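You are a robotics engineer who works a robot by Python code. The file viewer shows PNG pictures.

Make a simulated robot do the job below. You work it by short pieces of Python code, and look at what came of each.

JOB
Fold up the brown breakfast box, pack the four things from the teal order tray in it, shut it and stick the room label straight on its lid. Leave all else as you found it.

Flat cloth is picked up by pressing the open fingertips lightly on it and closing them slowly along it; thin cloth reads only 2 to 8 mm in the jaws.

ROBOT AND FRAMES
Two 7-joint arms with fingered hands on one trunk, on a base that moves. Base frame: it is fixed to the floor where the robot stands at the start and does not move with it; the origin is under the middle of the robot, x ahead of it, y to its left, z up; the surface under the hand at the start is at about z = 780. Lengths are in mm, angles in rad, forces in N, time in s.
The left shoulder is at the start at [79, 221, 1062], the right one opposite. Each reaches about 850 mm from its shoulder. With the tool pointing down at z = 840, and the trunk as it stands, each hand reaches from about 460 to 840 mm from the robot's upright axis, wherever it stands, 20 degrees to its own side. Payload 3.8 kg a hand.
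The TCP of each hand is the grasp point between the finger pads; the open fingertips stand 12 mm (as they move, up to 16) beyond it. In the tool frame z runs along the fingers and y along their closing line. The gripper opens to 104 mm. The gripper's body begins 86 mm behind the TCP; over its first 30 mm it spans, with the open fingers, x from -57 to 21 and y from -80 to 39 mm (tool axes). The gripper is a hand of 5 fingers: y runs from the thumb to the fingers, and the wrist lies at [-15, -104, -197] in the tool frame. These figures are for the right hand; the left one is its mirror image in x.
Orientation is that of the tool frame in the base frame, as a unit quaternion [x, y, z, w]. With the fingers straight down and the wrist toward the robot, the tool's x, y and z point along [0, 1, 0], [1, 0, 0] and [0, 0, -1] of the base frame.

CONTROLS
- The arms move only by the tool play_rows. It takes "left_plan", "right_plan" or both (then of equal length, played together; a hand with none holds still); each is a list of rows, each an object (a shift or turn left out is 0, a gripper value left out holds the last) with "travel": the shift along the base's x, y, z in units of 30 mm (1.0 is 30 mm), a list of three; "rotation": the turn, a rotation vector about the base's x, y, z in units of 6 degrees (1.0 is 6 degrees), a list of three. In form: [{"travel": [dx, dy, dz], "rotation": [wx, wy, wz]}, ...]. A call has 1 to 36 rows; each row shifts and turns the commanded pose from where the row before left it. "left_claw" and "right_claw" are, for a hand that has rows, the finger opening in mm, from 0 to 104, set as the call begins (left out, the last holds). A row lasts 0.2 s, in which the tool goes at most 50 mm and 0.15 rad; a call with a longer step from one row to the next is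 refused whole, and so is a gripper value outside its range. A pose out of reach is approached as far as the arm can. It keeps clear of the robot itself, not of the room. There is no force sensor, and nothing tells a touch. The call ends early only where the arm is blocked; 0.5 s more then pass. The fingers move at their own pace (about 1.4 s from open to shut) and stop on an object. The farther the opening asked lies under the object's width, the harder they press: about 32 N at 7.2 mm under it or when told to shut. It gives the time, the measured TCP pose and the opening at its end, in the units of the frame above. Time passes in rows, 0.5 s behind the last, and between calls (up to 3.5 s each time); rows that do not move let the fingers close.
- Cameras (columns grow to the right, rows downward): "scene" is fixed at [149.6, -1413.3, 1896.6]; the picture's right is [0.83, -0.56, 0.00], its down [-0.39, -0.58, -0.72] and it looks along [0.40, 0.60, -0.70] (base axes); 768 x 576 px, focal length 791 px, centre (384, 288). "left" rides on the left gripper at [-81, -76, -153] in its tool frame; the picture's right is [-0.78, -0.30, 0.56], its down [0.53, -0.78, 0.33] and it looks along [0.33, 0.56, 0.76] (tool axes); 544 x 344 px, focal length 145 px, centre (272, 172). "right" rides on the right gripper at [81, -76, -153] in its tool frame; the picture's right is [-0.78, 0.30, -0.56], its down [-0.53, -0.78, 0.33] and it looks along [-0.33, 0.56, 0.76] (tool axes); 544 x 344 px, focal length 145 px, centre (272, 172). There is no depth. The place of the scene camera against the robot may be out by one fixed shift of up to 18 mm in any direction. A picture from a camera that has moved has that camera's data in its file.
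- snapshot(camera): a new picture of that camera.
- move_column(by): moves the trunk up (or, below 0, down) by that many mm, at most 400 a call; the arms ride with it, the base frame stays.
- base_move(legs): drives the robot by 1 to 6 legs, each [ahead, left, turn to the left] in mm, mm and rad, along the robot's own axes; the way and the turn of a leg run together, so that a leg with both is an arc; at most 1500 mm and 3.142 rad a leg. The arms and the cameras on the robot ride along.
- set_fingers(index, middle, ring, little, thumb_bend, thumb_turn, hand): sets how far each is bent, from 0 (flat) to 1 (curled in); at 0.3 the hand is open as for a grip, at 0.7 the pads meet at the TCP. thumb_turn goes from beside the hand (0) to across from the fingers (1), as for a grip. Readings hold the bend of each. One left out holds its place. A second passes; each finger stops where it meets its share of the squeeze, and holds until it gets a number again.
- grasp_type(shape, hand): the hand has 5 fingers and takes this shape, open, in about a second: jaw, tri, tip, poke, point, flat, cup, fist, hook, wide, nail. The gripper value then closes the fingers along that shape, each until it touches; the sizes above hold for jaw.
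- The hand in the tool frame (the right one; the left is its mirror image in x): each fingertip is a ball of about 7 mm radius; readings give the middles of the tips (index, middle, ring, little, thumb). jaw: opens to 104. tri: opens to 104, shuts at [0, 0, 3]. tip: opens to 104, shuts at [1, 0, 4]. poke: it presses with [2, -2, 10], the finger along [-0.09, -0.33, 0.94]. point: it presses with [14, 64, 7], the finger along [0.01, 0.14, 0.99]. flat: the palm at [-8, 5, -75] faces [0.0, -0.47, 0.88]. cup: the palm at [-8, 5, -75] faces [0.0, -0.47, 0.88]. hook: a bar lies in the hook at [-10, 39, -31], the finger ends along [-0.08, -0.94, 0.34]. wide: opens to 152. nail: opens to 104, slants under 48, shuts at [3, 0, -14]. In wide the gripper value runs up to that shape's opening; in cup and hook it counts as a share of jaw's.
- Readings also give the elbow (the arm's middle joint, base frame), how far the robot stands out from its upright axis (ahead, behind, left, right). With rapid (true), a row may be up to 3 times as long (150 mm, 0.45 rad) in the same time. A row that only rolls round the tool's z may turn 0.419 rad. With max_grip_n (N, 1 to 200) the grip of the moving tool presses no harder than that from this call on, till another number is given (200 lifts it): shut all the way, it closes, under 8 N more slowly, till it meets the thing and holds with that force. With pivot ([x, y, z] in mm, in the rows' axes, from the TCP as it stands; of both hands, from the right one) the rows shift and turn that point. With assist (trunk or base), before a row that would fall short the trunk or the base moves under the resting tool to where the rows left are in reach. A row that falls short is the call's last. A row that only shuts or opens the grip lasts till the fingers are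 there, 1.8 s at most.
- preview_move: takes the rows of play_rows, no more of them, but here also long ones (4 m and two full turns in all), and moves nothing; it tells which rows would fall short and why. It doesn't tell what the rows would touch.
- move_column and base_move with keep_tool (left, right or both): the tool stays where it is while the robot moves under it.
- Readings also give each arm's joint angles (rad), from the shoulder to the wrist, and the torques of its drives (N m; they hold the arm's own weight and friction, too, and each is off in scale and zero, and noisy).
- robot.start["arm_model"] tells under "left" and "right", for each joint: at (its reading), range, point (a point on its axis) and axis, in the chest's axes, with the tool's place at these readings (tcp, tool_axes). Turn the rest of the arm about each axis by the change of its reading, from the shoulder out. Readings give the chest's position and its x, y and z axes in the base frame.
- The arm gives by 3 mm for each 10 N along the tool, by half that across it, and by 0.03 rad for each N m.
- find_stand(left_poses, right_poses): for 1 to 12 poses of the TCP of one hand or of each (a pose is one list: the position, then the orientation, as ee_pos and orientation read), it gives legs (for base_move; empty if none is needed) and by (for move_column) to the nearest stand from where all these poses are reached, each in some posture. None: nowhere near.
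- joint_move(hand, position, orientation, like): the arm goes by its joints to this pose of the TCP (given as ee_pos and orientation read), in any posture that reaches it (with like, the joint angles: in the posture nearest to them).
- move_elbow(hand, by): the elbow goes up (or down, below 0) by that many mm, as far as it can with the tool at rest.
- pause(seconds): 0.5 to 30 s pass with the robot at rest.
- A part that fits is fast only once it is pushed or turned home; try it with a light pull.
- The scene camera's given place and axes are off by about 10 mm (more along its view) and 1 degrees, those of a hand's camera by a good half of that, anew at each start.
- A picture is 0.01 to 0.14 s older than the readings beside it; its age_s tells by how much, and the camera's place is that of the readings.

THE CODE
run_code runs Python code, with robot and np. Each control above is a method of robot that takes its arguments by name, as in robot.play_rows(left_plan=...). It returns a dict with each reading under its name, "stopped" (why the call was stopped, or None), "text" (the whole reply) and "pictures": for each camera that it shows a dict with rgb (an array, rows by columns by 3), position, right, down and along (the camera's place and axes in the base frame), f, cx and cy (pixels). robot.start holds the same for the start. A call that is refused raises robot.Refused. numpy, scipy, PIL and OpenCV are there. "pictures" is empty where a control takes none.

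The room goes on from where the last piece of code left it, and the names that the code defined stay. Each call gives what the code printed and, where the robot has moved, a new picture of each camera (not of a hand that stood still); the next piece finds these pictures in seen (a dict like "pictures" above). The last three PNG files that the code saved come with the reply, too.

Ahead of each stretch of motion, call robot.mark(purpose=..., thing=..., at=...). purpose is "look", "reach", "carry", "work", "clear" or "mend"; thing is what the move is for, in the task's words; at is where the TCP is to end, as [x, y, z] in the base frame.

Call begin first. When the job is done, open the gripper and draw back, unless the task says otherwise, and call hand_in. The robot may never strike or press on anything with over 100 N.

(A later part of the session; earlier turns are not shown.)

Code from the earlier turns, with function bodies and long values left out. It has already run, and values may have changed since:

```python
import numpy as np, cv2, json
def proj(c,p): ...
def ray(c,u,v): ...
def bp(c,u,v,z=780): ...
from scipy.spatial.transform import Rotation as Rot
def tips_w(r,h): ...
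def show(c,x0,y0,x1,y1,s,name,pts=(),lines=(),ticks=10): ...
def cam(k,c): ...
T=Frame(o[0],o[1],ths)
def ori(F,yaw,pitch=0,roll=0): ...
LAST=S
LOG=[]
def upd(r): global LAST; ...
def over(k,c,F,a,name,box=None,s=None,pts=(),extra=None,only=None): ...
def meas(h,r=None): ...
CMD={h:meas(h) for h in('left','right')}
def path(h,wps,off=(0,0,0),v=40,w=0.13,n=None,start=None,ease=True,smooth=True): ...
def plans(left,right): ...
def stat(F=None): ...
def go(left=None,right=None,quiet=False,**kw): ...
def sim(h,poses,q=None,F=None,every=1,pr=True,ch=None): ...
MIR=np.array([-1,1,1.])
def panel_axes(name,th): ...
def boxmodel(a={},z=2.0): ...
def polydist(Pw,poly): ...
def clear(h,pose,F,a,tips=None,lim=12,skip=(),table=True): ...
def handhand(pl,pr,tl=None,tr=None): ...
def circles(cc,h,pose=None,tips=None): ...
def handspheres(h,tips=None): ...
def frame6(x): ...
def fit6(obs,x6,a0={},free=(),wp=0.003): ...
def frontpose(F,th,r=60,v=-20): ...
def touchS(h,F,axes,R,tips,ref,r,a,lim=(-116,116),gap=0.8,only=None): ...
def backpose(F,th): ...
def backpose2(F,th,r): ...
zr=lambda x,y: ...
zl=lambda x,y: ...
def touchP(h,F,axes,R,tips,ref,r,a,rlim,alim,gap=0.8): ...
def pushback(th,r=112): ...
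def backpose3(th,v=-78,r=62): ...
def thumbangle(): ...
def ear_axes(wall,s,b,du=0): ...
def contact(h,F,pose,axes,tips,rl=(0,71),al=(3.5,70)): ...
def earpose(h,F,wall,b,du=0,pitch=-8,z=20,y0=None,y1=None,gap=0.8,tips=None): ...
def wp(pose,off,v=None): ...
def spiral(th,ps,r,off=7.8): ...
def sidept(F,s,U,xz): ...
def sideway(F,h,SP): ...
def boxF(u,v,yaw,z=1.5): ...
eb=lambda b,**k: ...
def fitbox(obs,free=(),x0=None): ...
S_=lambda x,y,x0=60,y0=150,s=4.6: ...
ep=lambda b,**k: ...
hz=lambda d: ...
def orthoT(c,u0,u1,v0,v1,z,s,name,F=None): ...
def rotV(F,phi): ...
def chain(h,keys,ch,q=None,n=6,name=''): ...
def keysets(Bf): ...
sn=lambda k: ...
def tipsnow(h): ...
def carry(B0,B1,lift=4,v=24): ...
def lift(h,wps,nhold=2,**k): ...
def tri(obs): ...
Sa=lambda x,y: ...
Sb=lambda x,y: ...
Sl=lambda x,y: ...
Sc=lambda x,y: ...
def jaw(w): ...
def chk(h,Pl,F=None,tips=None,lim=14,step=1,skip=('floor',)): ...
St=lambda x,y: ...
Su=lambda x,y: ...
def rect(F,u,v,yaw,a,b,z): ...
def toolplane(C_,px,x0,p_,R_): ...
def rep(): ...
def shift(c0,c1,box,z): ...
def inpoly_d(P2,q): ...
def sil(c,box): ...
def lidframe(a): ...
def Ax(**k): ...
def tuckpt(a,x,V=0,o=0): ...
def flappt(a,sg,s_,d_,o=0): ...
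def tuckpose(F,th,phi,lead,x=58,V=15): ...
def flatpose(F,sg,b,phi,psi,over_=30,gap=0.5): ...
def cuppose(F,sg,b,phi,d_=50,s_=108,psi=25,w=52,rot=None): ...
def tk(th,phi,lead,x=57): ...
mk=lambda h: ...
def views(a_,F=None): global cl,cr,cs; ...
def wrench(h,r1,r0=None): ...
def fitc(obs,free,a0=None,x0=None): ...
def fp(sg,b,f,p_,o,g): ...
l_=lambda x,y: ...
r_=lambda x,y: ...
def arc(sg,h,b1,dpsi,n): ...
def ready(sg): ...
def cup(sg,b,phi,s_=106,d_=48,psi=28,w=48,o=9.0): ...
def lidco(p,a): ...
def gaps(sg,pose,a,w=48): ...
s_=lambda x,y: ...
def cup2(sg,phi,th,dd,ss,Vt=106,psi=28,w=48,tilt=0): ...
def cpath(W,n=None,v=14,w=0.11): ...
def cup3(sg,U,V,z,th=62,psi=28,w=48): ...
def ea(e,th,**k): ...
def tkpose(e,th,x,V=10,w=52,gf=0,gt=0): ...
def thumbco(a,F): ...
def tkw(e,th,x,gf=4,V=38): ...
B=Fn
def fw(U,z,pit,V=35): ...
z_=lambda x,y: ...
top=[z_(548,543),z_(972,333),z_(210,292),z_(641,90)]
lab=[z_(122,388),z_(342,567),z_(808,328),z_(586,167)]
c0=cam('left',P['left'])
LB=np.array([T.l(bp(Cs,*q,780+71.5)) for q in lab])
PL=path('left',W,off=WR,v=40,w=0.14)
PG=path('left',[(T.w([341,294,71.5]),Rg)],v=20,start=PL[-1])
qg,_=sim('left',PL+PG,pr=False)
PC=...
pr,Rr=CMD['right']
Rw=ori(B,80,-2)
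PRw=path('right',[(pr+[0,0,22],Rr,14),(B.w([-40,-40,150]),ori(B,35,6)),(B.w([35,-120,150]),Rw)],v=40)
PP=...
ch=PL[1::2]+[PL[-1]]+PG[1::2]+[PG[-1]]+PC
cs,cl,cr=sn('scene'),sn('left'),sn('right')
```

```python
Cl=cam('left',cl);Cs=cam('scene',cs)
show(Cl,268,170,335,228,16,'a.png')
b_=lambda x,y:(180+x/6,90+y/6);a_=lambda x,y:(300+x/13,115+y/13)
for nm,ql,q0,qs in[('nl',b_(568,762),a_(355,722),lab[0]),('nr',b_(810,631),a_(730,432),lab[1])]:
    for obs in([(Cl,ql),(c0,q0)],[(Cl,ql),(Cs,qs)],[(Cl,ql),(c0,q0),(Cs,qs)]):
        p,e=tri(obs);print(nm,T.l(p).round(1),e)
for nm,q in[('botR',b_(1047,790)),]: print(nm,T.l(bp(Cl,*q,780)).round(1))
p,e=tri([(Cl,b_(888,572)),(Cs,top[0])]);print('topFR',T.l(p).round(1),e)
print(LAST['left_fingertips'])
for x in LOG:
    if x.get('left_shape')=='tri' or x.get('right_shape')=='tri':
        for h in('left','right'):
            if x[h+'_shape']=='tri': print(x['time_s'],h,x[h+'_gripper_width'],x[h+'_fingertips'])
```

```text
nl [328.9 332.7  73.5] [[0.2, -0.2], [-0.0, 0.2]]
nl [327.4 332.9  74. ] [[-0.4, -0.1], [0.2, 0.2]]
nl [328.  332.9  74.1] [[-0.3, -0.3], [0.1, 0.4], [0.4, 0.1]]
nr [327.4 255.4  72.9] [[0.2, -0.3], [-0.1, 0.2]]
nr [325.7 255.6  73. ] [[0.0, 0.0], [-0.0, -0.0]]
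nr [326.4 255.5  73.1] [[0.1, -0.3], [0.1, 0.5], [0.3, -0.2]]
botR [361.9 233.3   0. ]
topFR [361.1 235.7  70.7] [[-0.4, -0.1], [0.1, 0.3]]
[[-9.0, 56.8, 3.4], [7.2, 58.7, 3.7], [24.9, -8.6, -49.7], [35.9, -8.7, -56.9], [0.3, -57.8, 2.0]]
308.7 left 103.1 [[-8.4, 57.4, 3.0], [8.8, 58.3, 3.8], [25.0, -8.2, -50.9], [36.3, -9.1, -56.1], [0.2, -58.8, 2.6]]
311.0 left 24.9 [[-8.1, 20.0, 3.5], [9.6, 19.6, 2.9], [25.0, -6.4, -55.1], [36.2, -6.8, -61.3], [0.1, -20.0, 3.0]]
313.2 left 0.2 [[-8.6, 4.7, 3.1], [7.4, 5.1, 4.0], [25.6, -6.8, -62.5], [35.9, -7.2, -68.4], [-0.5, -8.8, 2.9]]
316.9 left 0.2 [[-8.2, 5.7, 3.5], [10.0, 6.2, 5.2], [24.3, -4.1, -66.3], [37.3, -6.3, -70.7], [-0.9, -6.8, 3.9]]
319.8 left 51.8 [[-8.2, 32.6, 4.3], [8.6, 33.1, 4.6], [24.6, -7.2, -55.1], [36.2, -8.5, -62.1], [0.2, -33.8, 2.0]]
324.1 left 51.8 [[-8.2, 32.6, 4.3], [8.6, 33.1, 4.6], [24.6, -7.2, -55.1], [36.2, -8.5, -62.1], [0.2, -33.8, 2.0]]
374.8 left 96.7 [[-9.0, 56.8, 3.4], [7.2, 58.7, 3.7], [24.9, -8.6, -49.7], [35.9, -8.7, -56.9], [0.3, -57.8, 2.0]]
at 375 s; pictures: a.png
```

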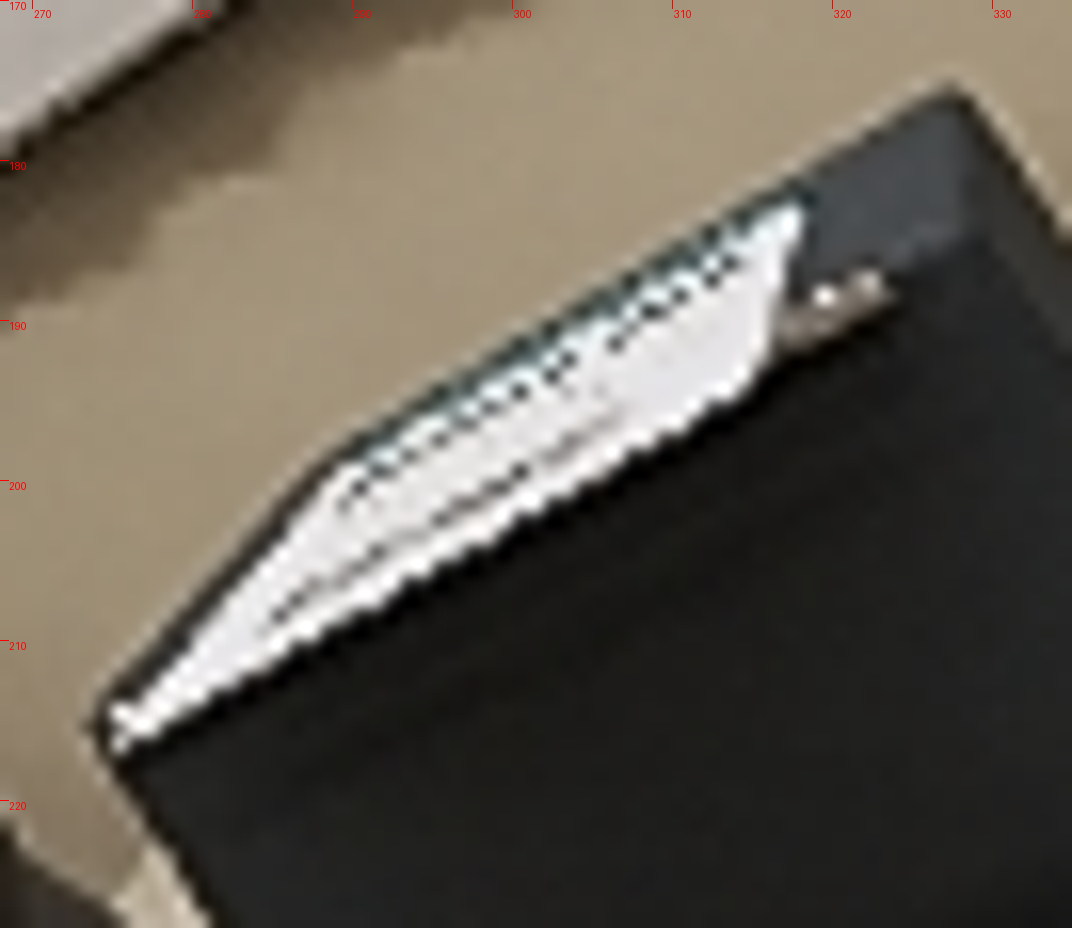

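```python
MID=np.array([-0.3,-0.7,3.4])
Rg=ori(T,-1,66)
PG=path('left',[(T.w([308,294.5,80]),ori(T,-1,64.5),12),(T.w([342,294,72.6]),Rg,11)],off=MID,v=12)
print(len(PG));sim('left',PG,every=3)
t=robot.preview_move(**plans(PG,None))['text'];print(t[:30])
if 'every row is in reach' in t:
    robot.mark(purpose='reach',thing='room label',at=PG[-1][0].tolist())
    r=go(PG,None,quiet=True,left_claw=24);stat(T);print(LAST['left_joint torques'])
    cs,cl=sn('scene'),sn('left')
    show(cam('left',cl),200,110,380,260,6,'b.png');show(cam('scene',cs),130,130,310,260,6,'a.png')
```

```text
8
1 0.0 [ 0.67  0.61  0.04  1.25  1.93 -0.22 -1.36] mg 0.93 j 5 elb [-260.  225.   74.] wr [ 56. 310. 106.]
4 0.0 [ 0.83  0.38  0.28  1.    1.98 -0.46 -1.76] mg 0.78 j 2 elb [-215.  172.   70.] wr [ 82. 314.  73.]
7 0.0 [ 1.01  0.32  0.38  0.73  2.   -0.57 -1.99] mg 0.7 j 4 elb [-177.  159.   99.] wr [112. 313.  60.]
8 0.0 [ 1.05  0.32  0.41  0.67  2.   -0.59 -2.03] mg 0.64 j 4 elb [-170.  158.  107.] wr [117. 313.  59.]
every row is in reach
left fin
left tcp [337.7 294.8  74.7] err [-1.5  0.5  0.1] rot [ 0.1 -0.2 -0.1] w 22.7 bend [0.61, 0.61, 0.95, 0.96, 0.61, 1.0] 
   q [1.025, 0.337, 0.356, 0.691, 2.066, -0.572, -2.046] elb [-174.  163.  108.] 
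   tips [[349.0, 286.2, 90.7], [348.9, 303.2, 91.0], [284.8, 321.0, 89.8], [278.6, 331.7, 92.3], [331.6, 294.5, 55.3]]
right tcp [ 155.1 -277.8  152.6] err [-1.7 -0.7  1.1] rot [-0.1 -0.1 -0.1] w 36.1 bend [0.56, 0.56, 0.56, 0.56, 0.55, 1.0] 
   q [1.679, 0.564, -1.093, 1.201, 1.759, -1.487, -0.822] elb [-123. -521.  258.] 
   tips [[152.2, -252.3, 146.7], [168.3, -254.7, 147.7], [185.0, -255.6, 152.1], [201.6, -255.9, 163.7], [152.2, -303.2, 150.3]]
[19.09, 5.04, -1.2, 8.55, 0.28, -0.66, -0.12]
at 377 s; pictures: scene, left, b.png, a.png
```

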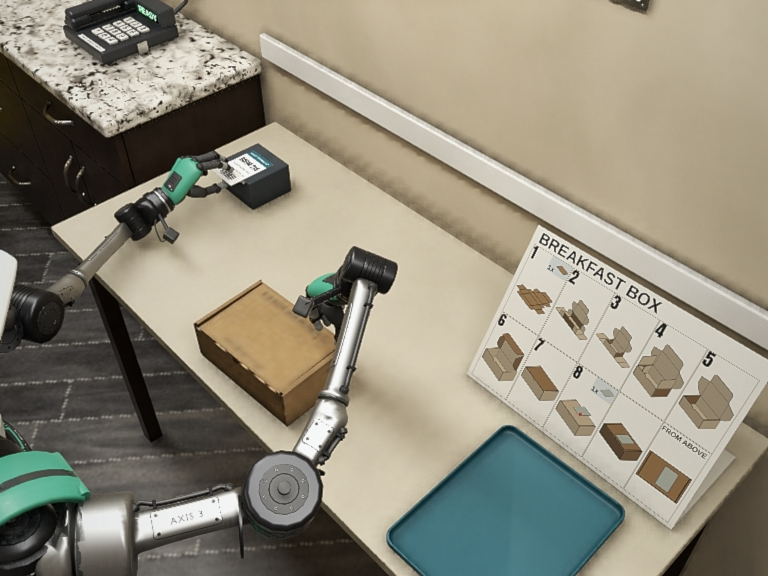

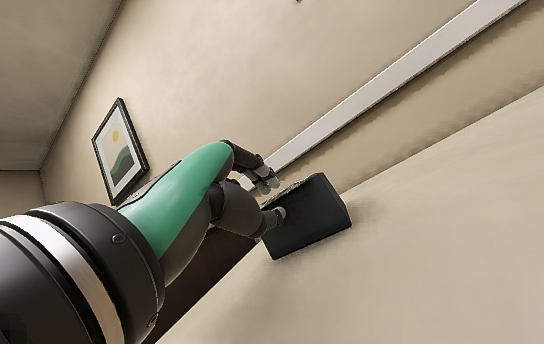

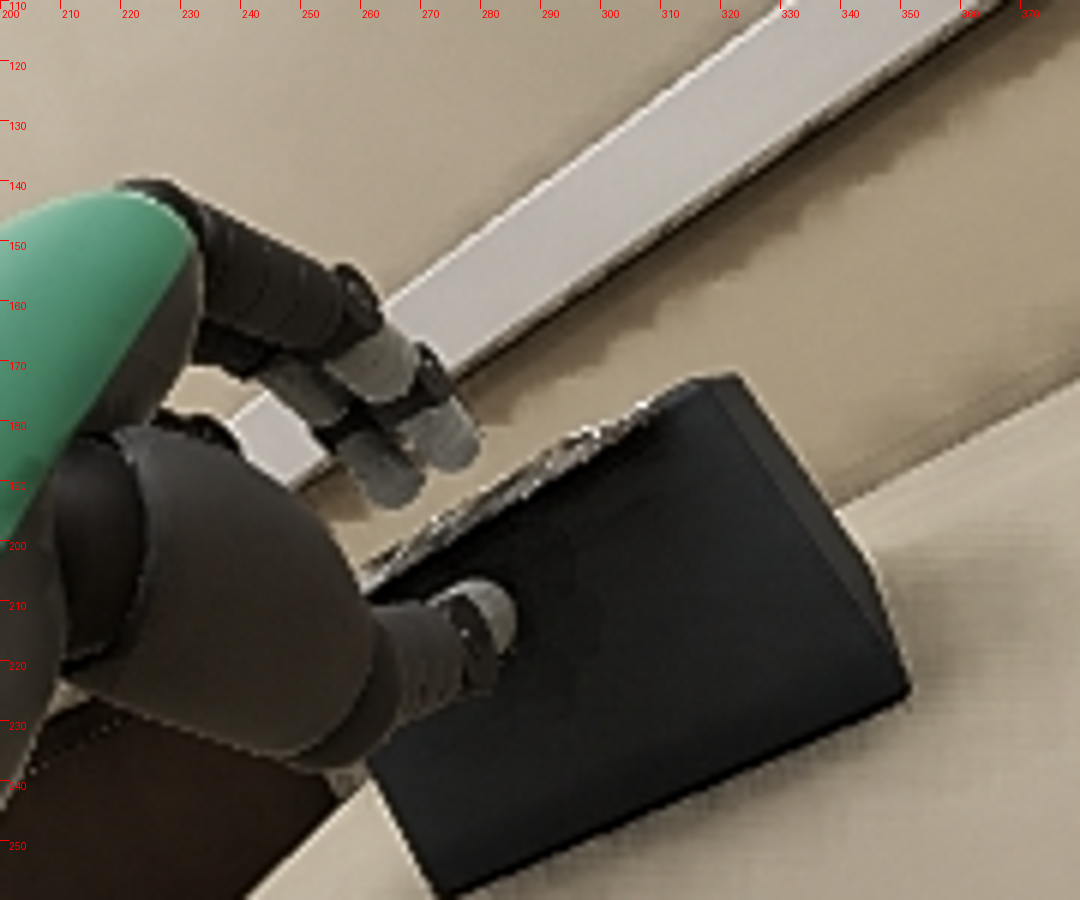

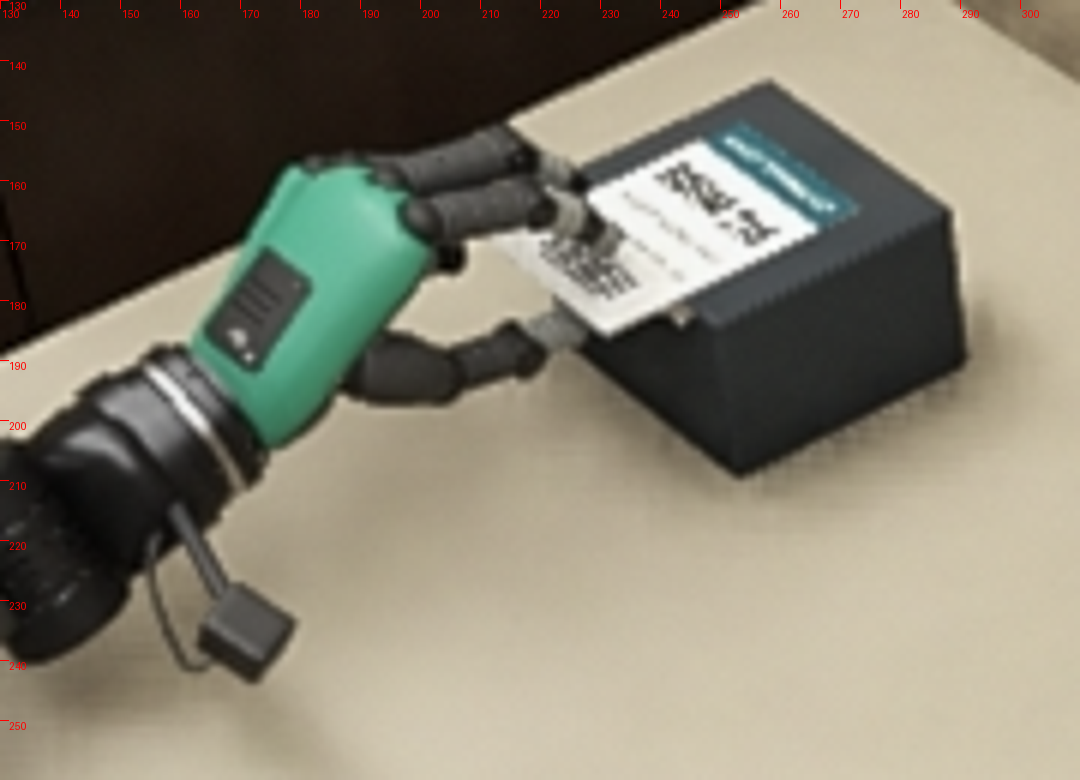

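```python
robot.mark(purpose='reach',thing='room label',at=CMD['left'][0].tolist())
r=go([CMD['left']]*3,None,quiet=True,left_claw=0,max_grip_n=14);stat(T);print(LAST['left_joint torques'],LAST['left_fingertips'])
cs,cl=sn('scene'),sn('left')
show(cam('left',cl),230,140,350,240,9,'b.png');show(cam('scene',cs),180,130,310,230,8,'a.png',lines=[T.w(np.vstack([LB,LB[:1]]))])
```

```text
left tcp [338.3 295.   76.4] err [-0.9  0.7  1.8] rot [ 0.1 -0.6 -0. ] w 0.0 bend [0.7, 0.7, 0.99, 1.0, 0.71, 1.0] 
   q [1.028, 0.335, 0.36, 0.688, 2.07, -0.578, -2.053] elb [-172.  161.  106.] 
   tips [[343.6, 286.0, 80.0], [344.9, 304.7, 82.1], [280.5, 320.7, 94.3], [275.7, 333.3, 96.3], [337.2, 296.1, 70.4]]
right tcp [ 155.8 -277.9  152.2] err [-0.9 -0.8  0.7] rot [-0.1 -0.1 -0.1] w 36.1 bend [0.56, 0.56, 0.56, 0.56, 0.55, 1.0] 
   q [1.677, 0.564, -1.093, 1.201, 1.759, -1.487, -0.824] elb [-123. -521.  258.] 
   tips [[153.0, -252.4, 146.3], [169.1, -254.9, 147.3], [185.7, -255.7, 151.7], [202.4, -256.0, 163.3], [153.0, -303.3, 149.9]]
[16.67, 5.2, -1.39, 6.77, 0.05, -0.54, -0.2] [[-8.9, 5.5, 3.5], [9.8, 7.7, 3.6], [24.7, -6.7, -60.6], [37.2, -6.9, -66.0], [1.0, -6.0, 1.3]]
at 379 s; pictures: scene, left, b.png, a.png
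```

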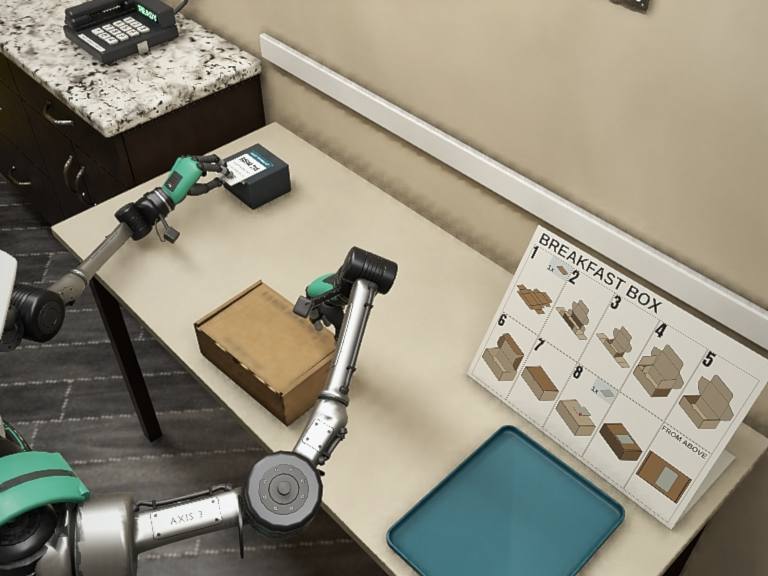

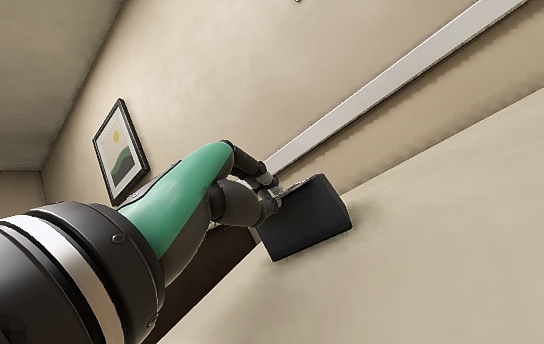

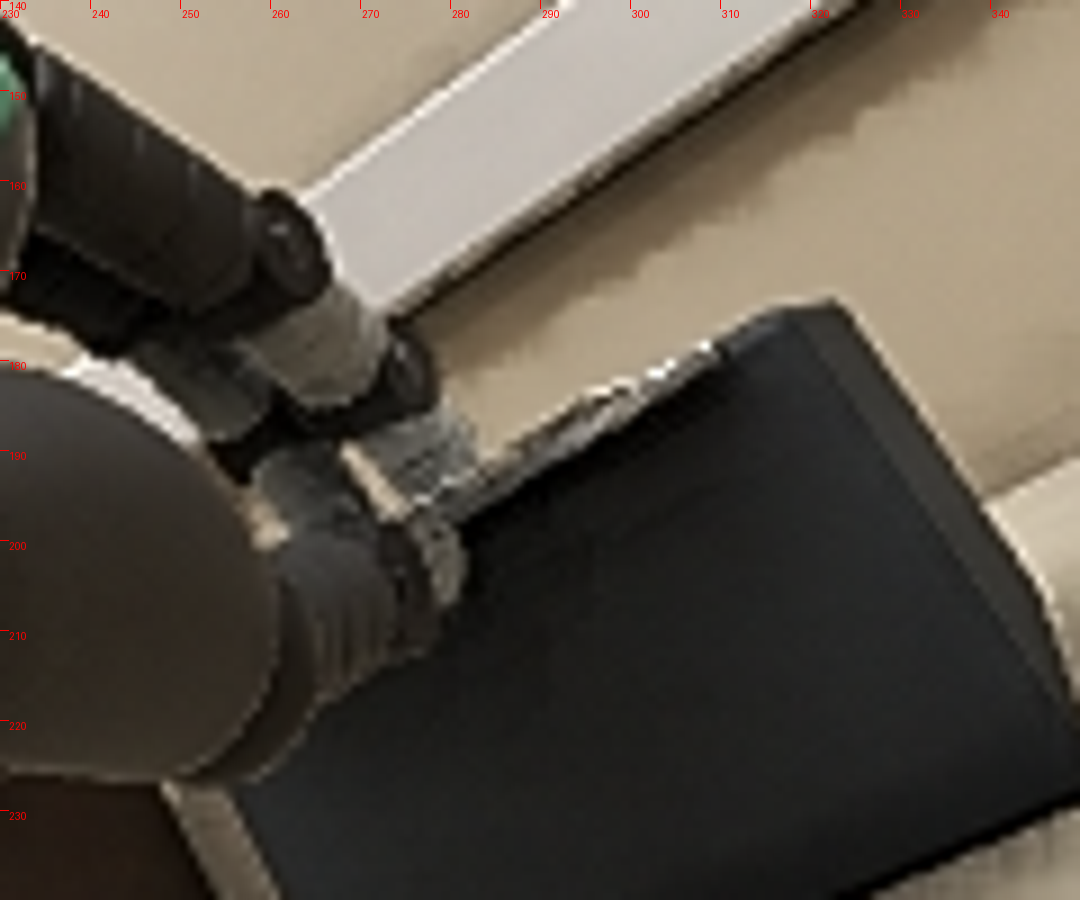

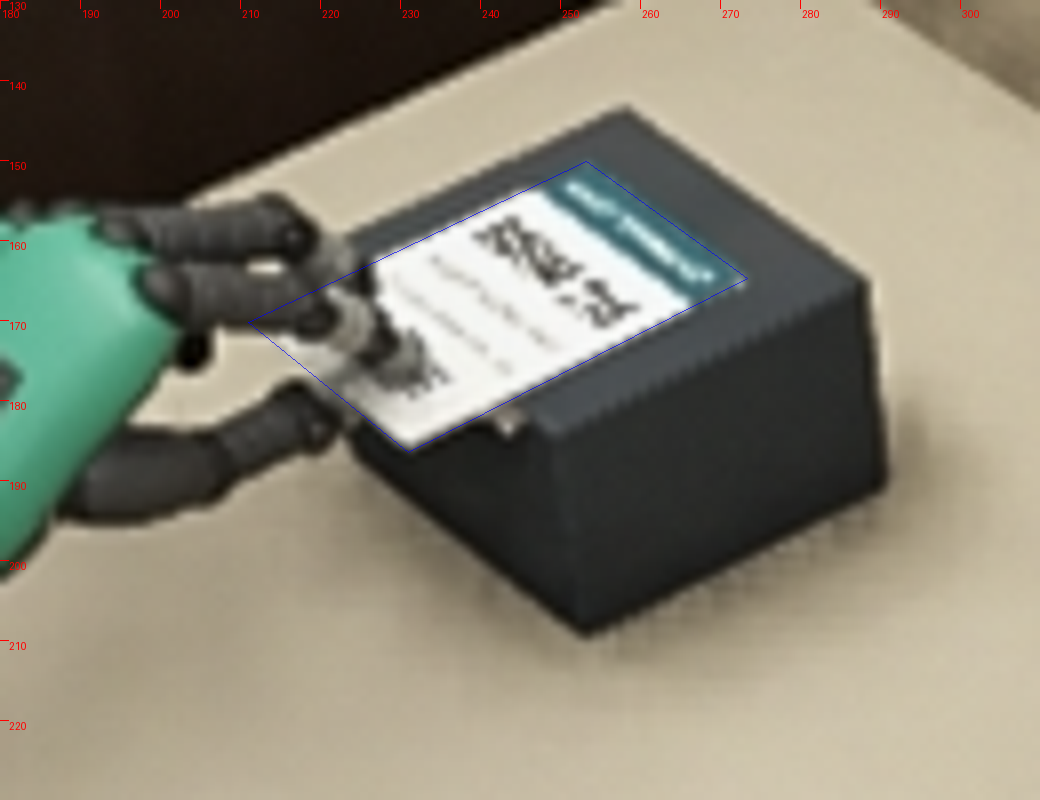

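```python
PU=path('left',[(T.w([344,294,92]),Rg,7),(T.w([350,294,116]),Rg,9),(T.w([348,292,140]),ori(T,-1,68),12)],off=MID,v=10)
t=robot.preview_move(**plans(PU,None))['text'];print(len(PU),t[:30])
if 'every row is in reach' in t:
    robot.mark(purpose='carry',thing='room label',at=PU[-1][0].tolist())
    r=go(PU,None,quiet=True);stat(T);print(LAST['left_joint torques'],LAST['left_fingertips'])
    cs,cl=sn('scene'),sn('left')
    show(cam('left',cl),230,140,380,280,7,'b.png');show(cam('scene',cs),170,110,310,230,8,'a.png')
```

```text
9 every row is in reach
left fin
left tcp [345.3 291.9 141.1] err [ 0.2 -0.5 -0.8] rot [ 0.3 -0.  -0.1] w 0.0 bend [0.7, 0.7, 1.0, 1.0, 0.71, 1.0] 
   q [1.031, 0.372, 0.26, 0.846, 1.977, -0.471, -1.826] elb [-175.  169.  109.] 
   tips [[351.0, 283.7, 145.2], [351.0, 302.4, 145.4], [282.5, 318.7, 160.7], [278.3, 330.2, 162.3], [345.4, 292.3, 135.8]]
right tcp [ 155.8 -277.6  152.4] err [-1.  -0.5  0.9] rot [-0.1 -0.1 -0.1] w 36.1 bend [0.56, 0.56, 0.56, 0.56, 0.55, 1.0] 
   q [1.679, 0.564, -1.093, 1.201, 1.759, -1.487, -0.824] elb [-123. -521.  258.] 
   tips [[153.0, -252.1, 146.5], [169.1, -254.6, 147.5], [185.7, -255.4, 151.9], [202.4, -255.7, 163.5], [152.9, -303.0, 150.1]]
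[18.88, 4.88, -1.05, 8.72, 0.31, -0.52, -0.16] [[-8.1, 6.0, 3.9], [10.6, 6.0, 3.5], [25.7, -5.7, -66.0], [37.1, -5.9, -70.7], [0.4, -4.9, 2.0]]
at 381 s; pictures: scene, left, b.png, a.png
```

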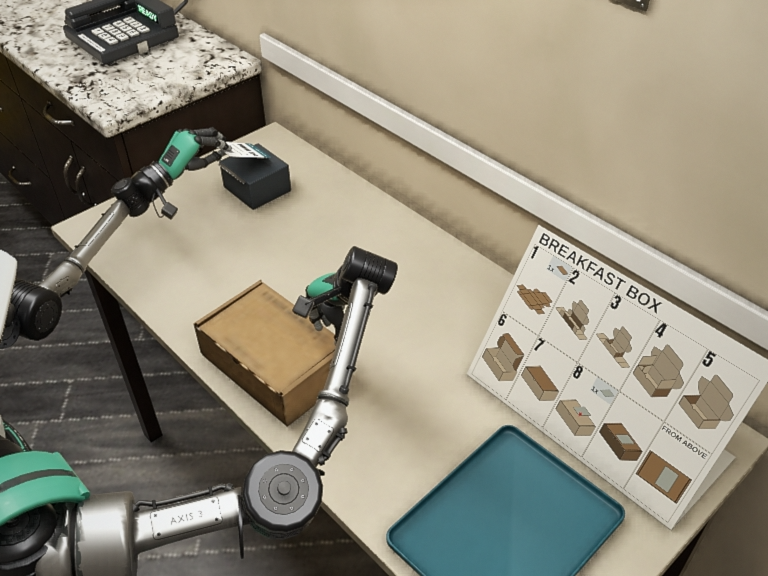

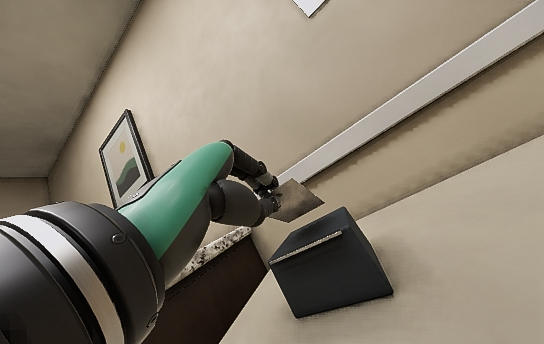

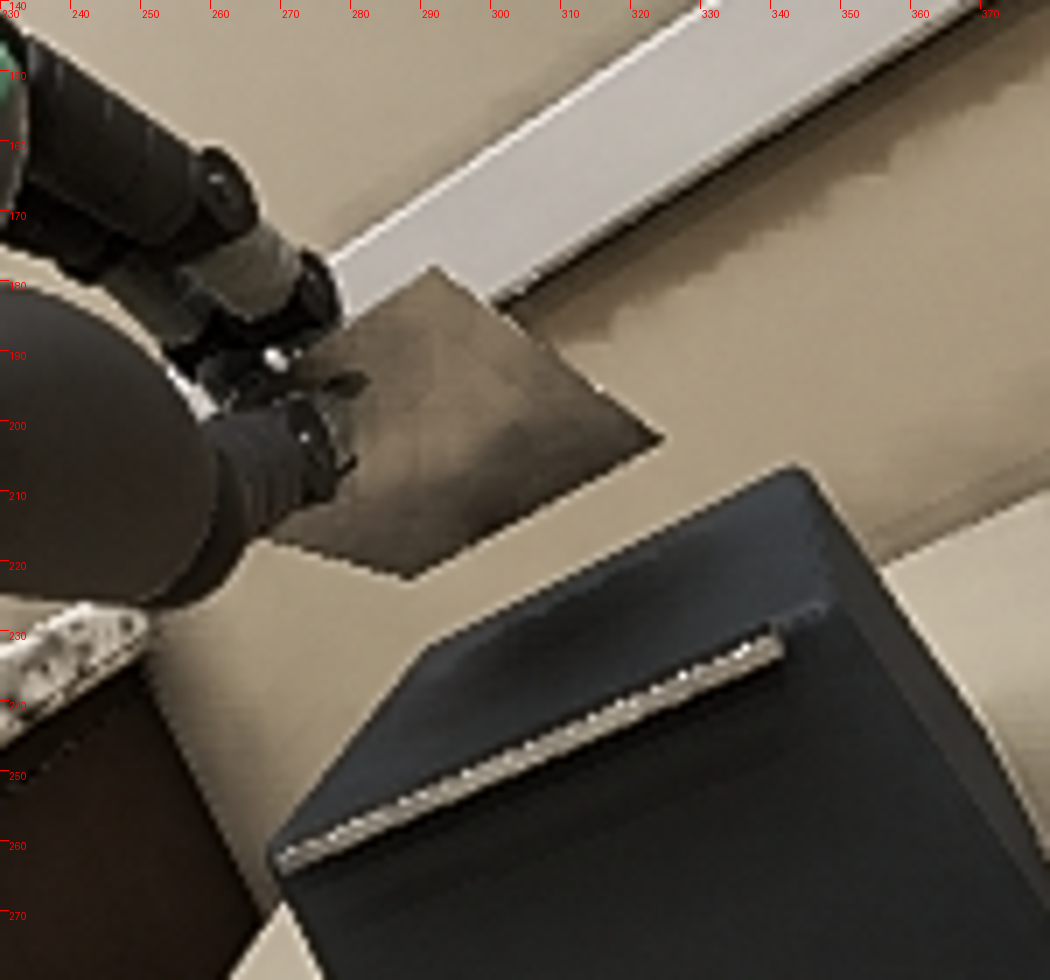

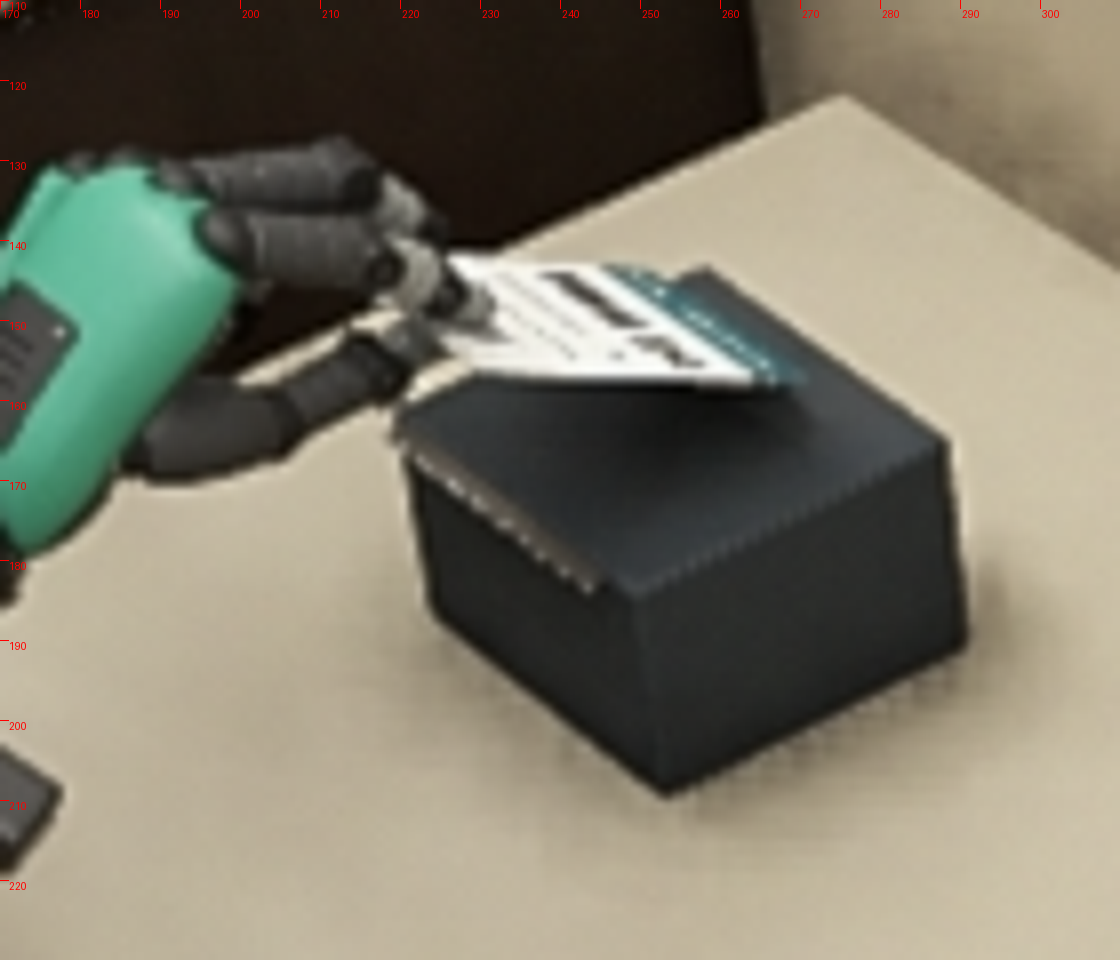

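```python
from scipy.optimize import least_squares
Cl=cam('left',cl);Cs=cam('scene',cs)
LW,LL=77.,115.5
LC=np.array([[0,LW/2,0],[0,-LW/2,0],[LL,-LW/2,0],[LL,LW/2,0]])  # nl,nr,fr,fl ; x along, y left
def fitlab(obs,p0,R0_,prior=None):
    def mk(x): return p0+x[:3],Rot.from_rotvec(x[3:6]).as_matrix()@R0_
    def res(x):
        p,R=mk(x);Pw=p+LC@R.T;out=[]
        for C,i,q in obs:
            if isinstance(i,tuple):
                p1,p2=proj(C,Pw[list(i)]);d=(p2-p1)/np.linalg.norm(p2-p1);e=np.array(q)-p1;out+=[d[0]*e[1]-d[1]*e[0],0]
            else: out+=list(proj(C,Pw[i])-q)
        if prior: out+=list(prior(p,R))
        return np.array(out)
    s=least_squares(res,np.zeros(6),loss='soft_l1');print('res',s.fun.round(1));return mk(s.x)
b_=lambda x,y:(230+x/7,140+y/7);a_=lambda x,y:(170+x/8,110+y/8)
pl,Rl=meas('left')
obs=[(Cl,1,b_(435,265)),(Cl,2,b_(666,438)),(Cl,3,b_(410,582)),(Cl,(0,3),b_(255,541)),(Cl,(0,1),b_(345,328)),(Cs,(1,2),a_(490,375)),(Cs,(1,2),a_(750,385)),(Cs,(0,3),a_(470,256)),(Cs,(0,3),a_(605,266)),(Cs,2,a_(810,384)),(Cs,3,a_(650,268))]
R0l=np.c_[Rl[:,2],Rl[:,0],Rl[:,1]];print(np.linalg.det(R0l))
pin=pl+Rl@np.array([0.5,0.5,3])
pL,RL=fitlab(obs,pl-12*Rl[:,2],R0l,prior=lambda p,R:[(pin-p)@R[:,2]*0.7,0])
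Lt=(Rl.T@(pL-pl),Rl.T@RL)
print('near-edge centre in tool',Lt[0].round(1),'axes',Lt[1].round(3))
print('T corners',T.l(pL+LC@RL.T).round(1))
print('ypr in T',Rot.from_matrix(T.R.T@RL).as_euler('ZYX',degrees=True).round(1))
show(Cl,230,140,380,280,7,'b.png',lines=[(pL+LC@RL.T)[[0,1,2,3,0]]]);show(Cs,170,110,310,230,8,'a.png',lines=[(pL+LC@RL.T)[[0,1,2,3,0]]])
cr=sn('right');Cr=cam('right',cr)
show(Cs,180,265,360,435,6,'c.png')
```

```text
1.0
res [-0.2  0.2 -0.1  0.5 -0.7 -0.2  0.4  0.   0.5  0.  -0.2  0.   0.3  0.  -0.8  0.  -0.3  0.   0.9  0.   0.4  0.2  0.2  0. ]
near-edge centre in tool [ -0.9   1.5 -12.5] axes [[ 0.006  1.     0.014]
 [-0.078 -0.013  0.997]
 [ 0.997 -0.007  0.078]]
T corners [[334.6 329.7 147. ]
 [333.9 252.7 147.3]
 [437.3 251.6  95.8]
 [438.  328.6  95.5]]
ypr in T [-0.6 26.5 -0.3]
at 381 s; pictures: b.png, a.png, c.png
```

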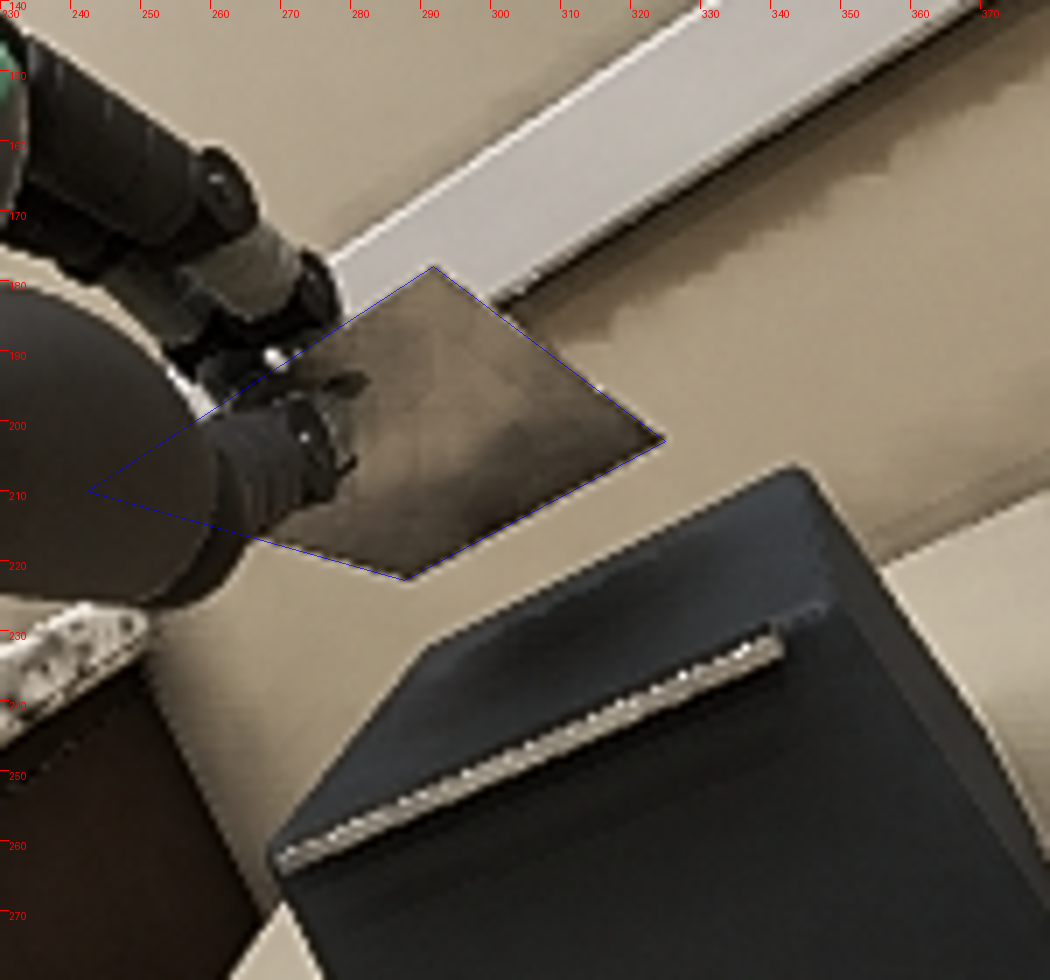

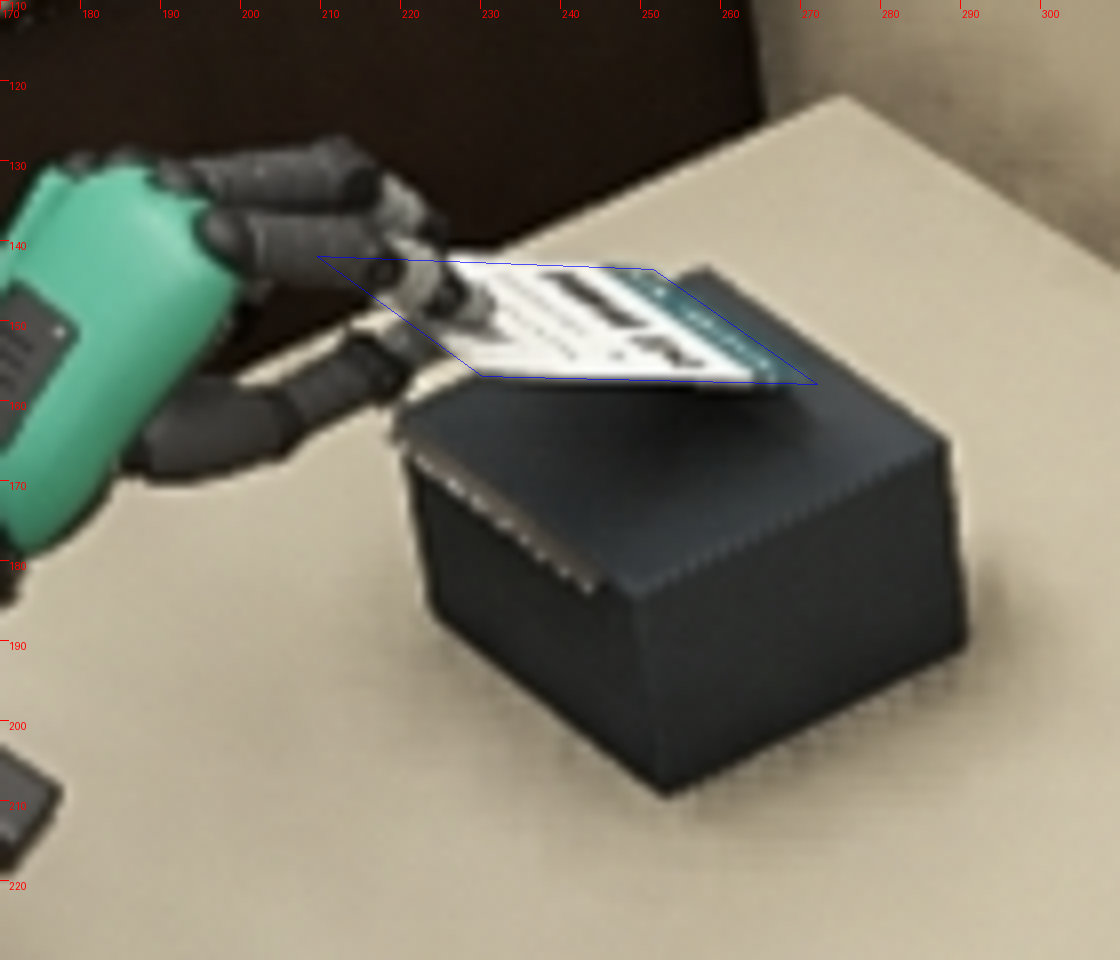

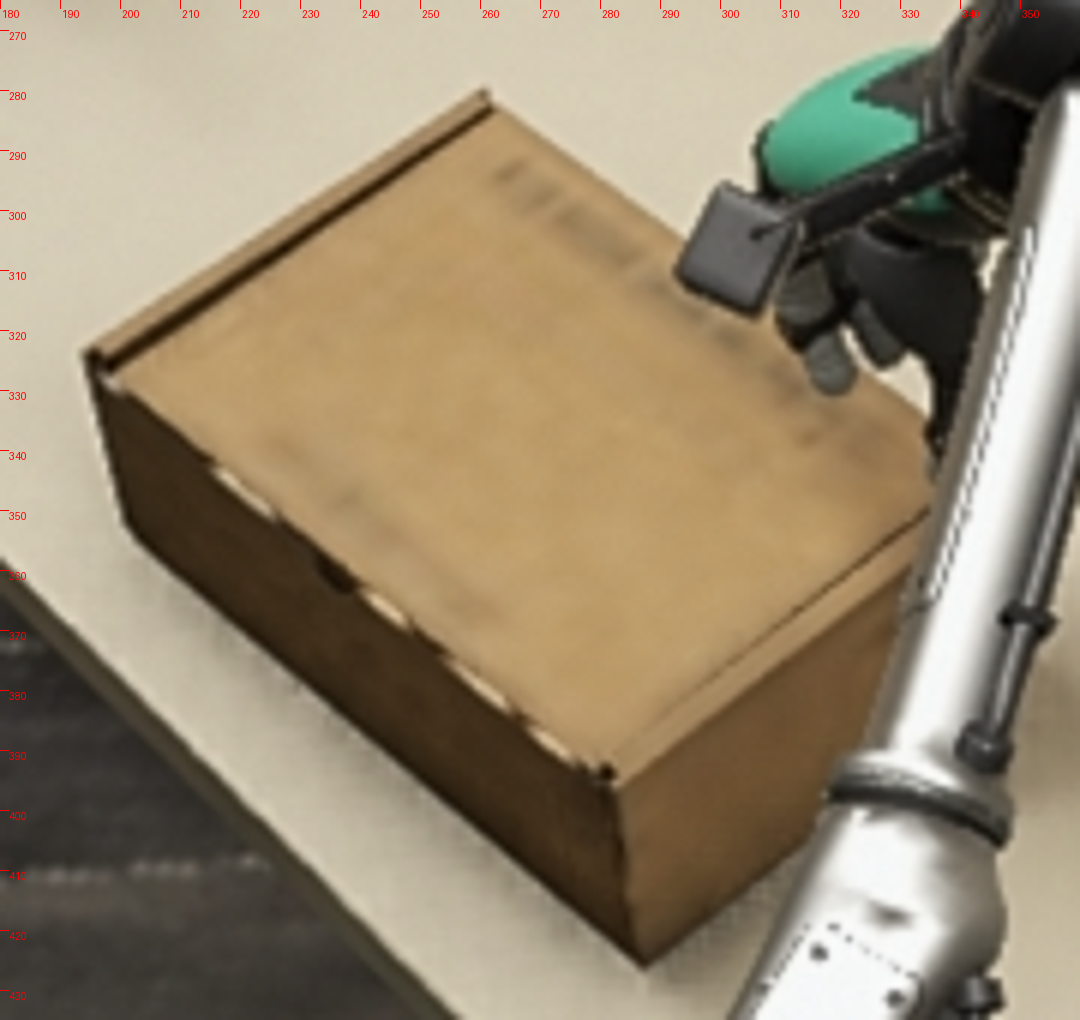

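```python
c_=lambda x,y:(180+x/6,265+y/6)
show(Cr,165,65,305,225,7,'b.png')
obs=[(Cs,'floor',0,c_(128,536)),(Cs,'floor',3,c_(645,971)),(Cs,'OL',1,c_(82,355)),(Cs,'OL',2,c_(487,90)),(Cs,'OR',1,c_(620,790)),(Cs,'lid',0,c_(493,108)),(Cs,'lid',(0,3),c_(900,395)),(Cs,'lid',(0,1),c_(110,376)),(Cs,'lid',(2,3),c_(900,530))]
Fn,an=fitc(obs,['B'],ea(0,90))
Fn,an=fitc(obs,['lid'],{**an,'lid':180-an['B']})
print(180-an['B']-an['lid'])
over('right',cr,Fn,an,'c.png',box=(165,65,305,225),s=7,only=['floor','lid','OL','OR'])
```

```text
u v yaw [ 117.5 -159.1    3.7] {'B': np.float64(89.9)} res [0.6 0.6 0.2 0.9 0.9 1.8 0.4 1.5 0.3]
u v yaw [ 117.5 -159.5    3.8] {'lid': np.float64(90.6)} res [0.8 0.4 0.4 0.8 0.7 1.9 0.4 0.1 0.4]
-0.5209537606513095
at 381 s; pictures: b.png, c.png
```

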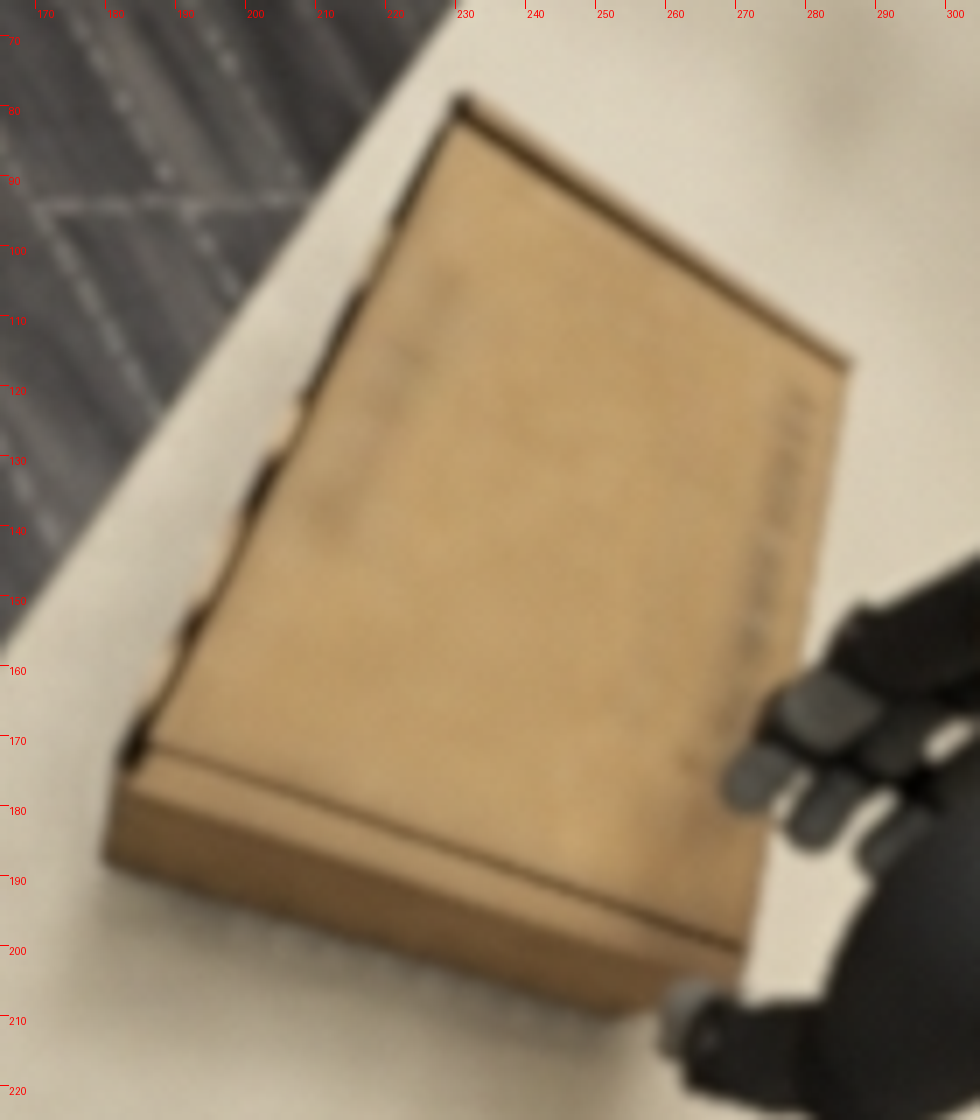

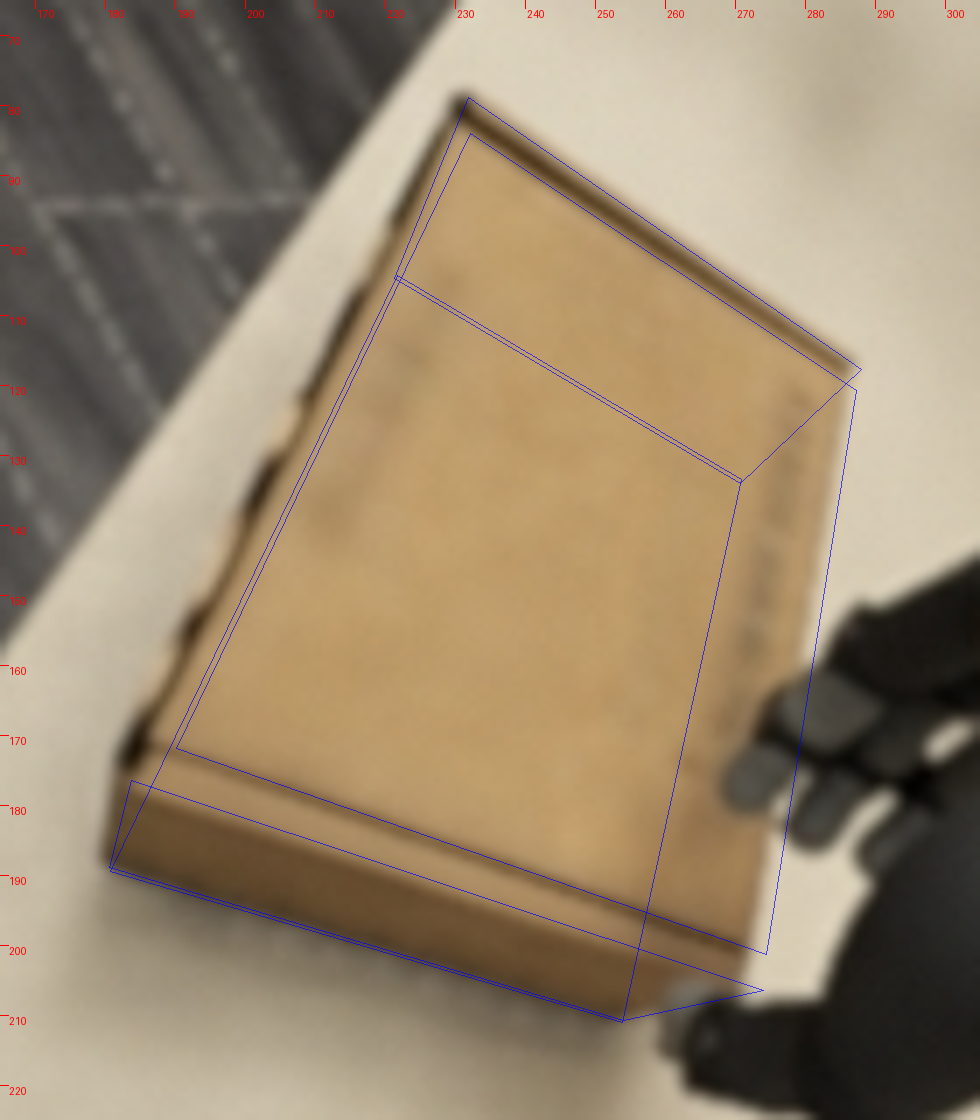

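```python
B32=boxF(116.3,-159.3,3.7);B=B32;A=dict(an);A['B']=90.5;A['lid']=90.0
def onplane(C,q,p0,nrm):
    d=ray(C,*q);o=np.array(C['position']);return o+d*((p0-o)@nrm)/(d@nrm)
for nm,q,x in[('tip',(428,332),0),('ip',(378,368),0),('mid',(335,388),-1),('mp',(285,422),-2),('meta',(210,432),-4),('base',(150,430),-6)]:
    p=onplane(Cs,a_(*q),pl+Rl[:,0]*x,Rl[:,0]);print(nm,((p-pl)@Rl).round(1))
show(Cs,180,135,235,180,20,'a.png',pts=list(tips_w(LAST,'left')))
print(np.linalg.norm(pl-Cs['position'])/791)
```

```text
tip [ 0.  -4.2 -1.3]
ip [ -0.  -13.9 -15.3]
mid [ -1.  -18.5 -28.7]
mp [ -2.  -27.1 -43.3]
meta [ -4.  -27.5 -67.8]
base [ -6.  -24.7 -87.8]
2.2215611246289138
at 381 s; pictures: a.png
```

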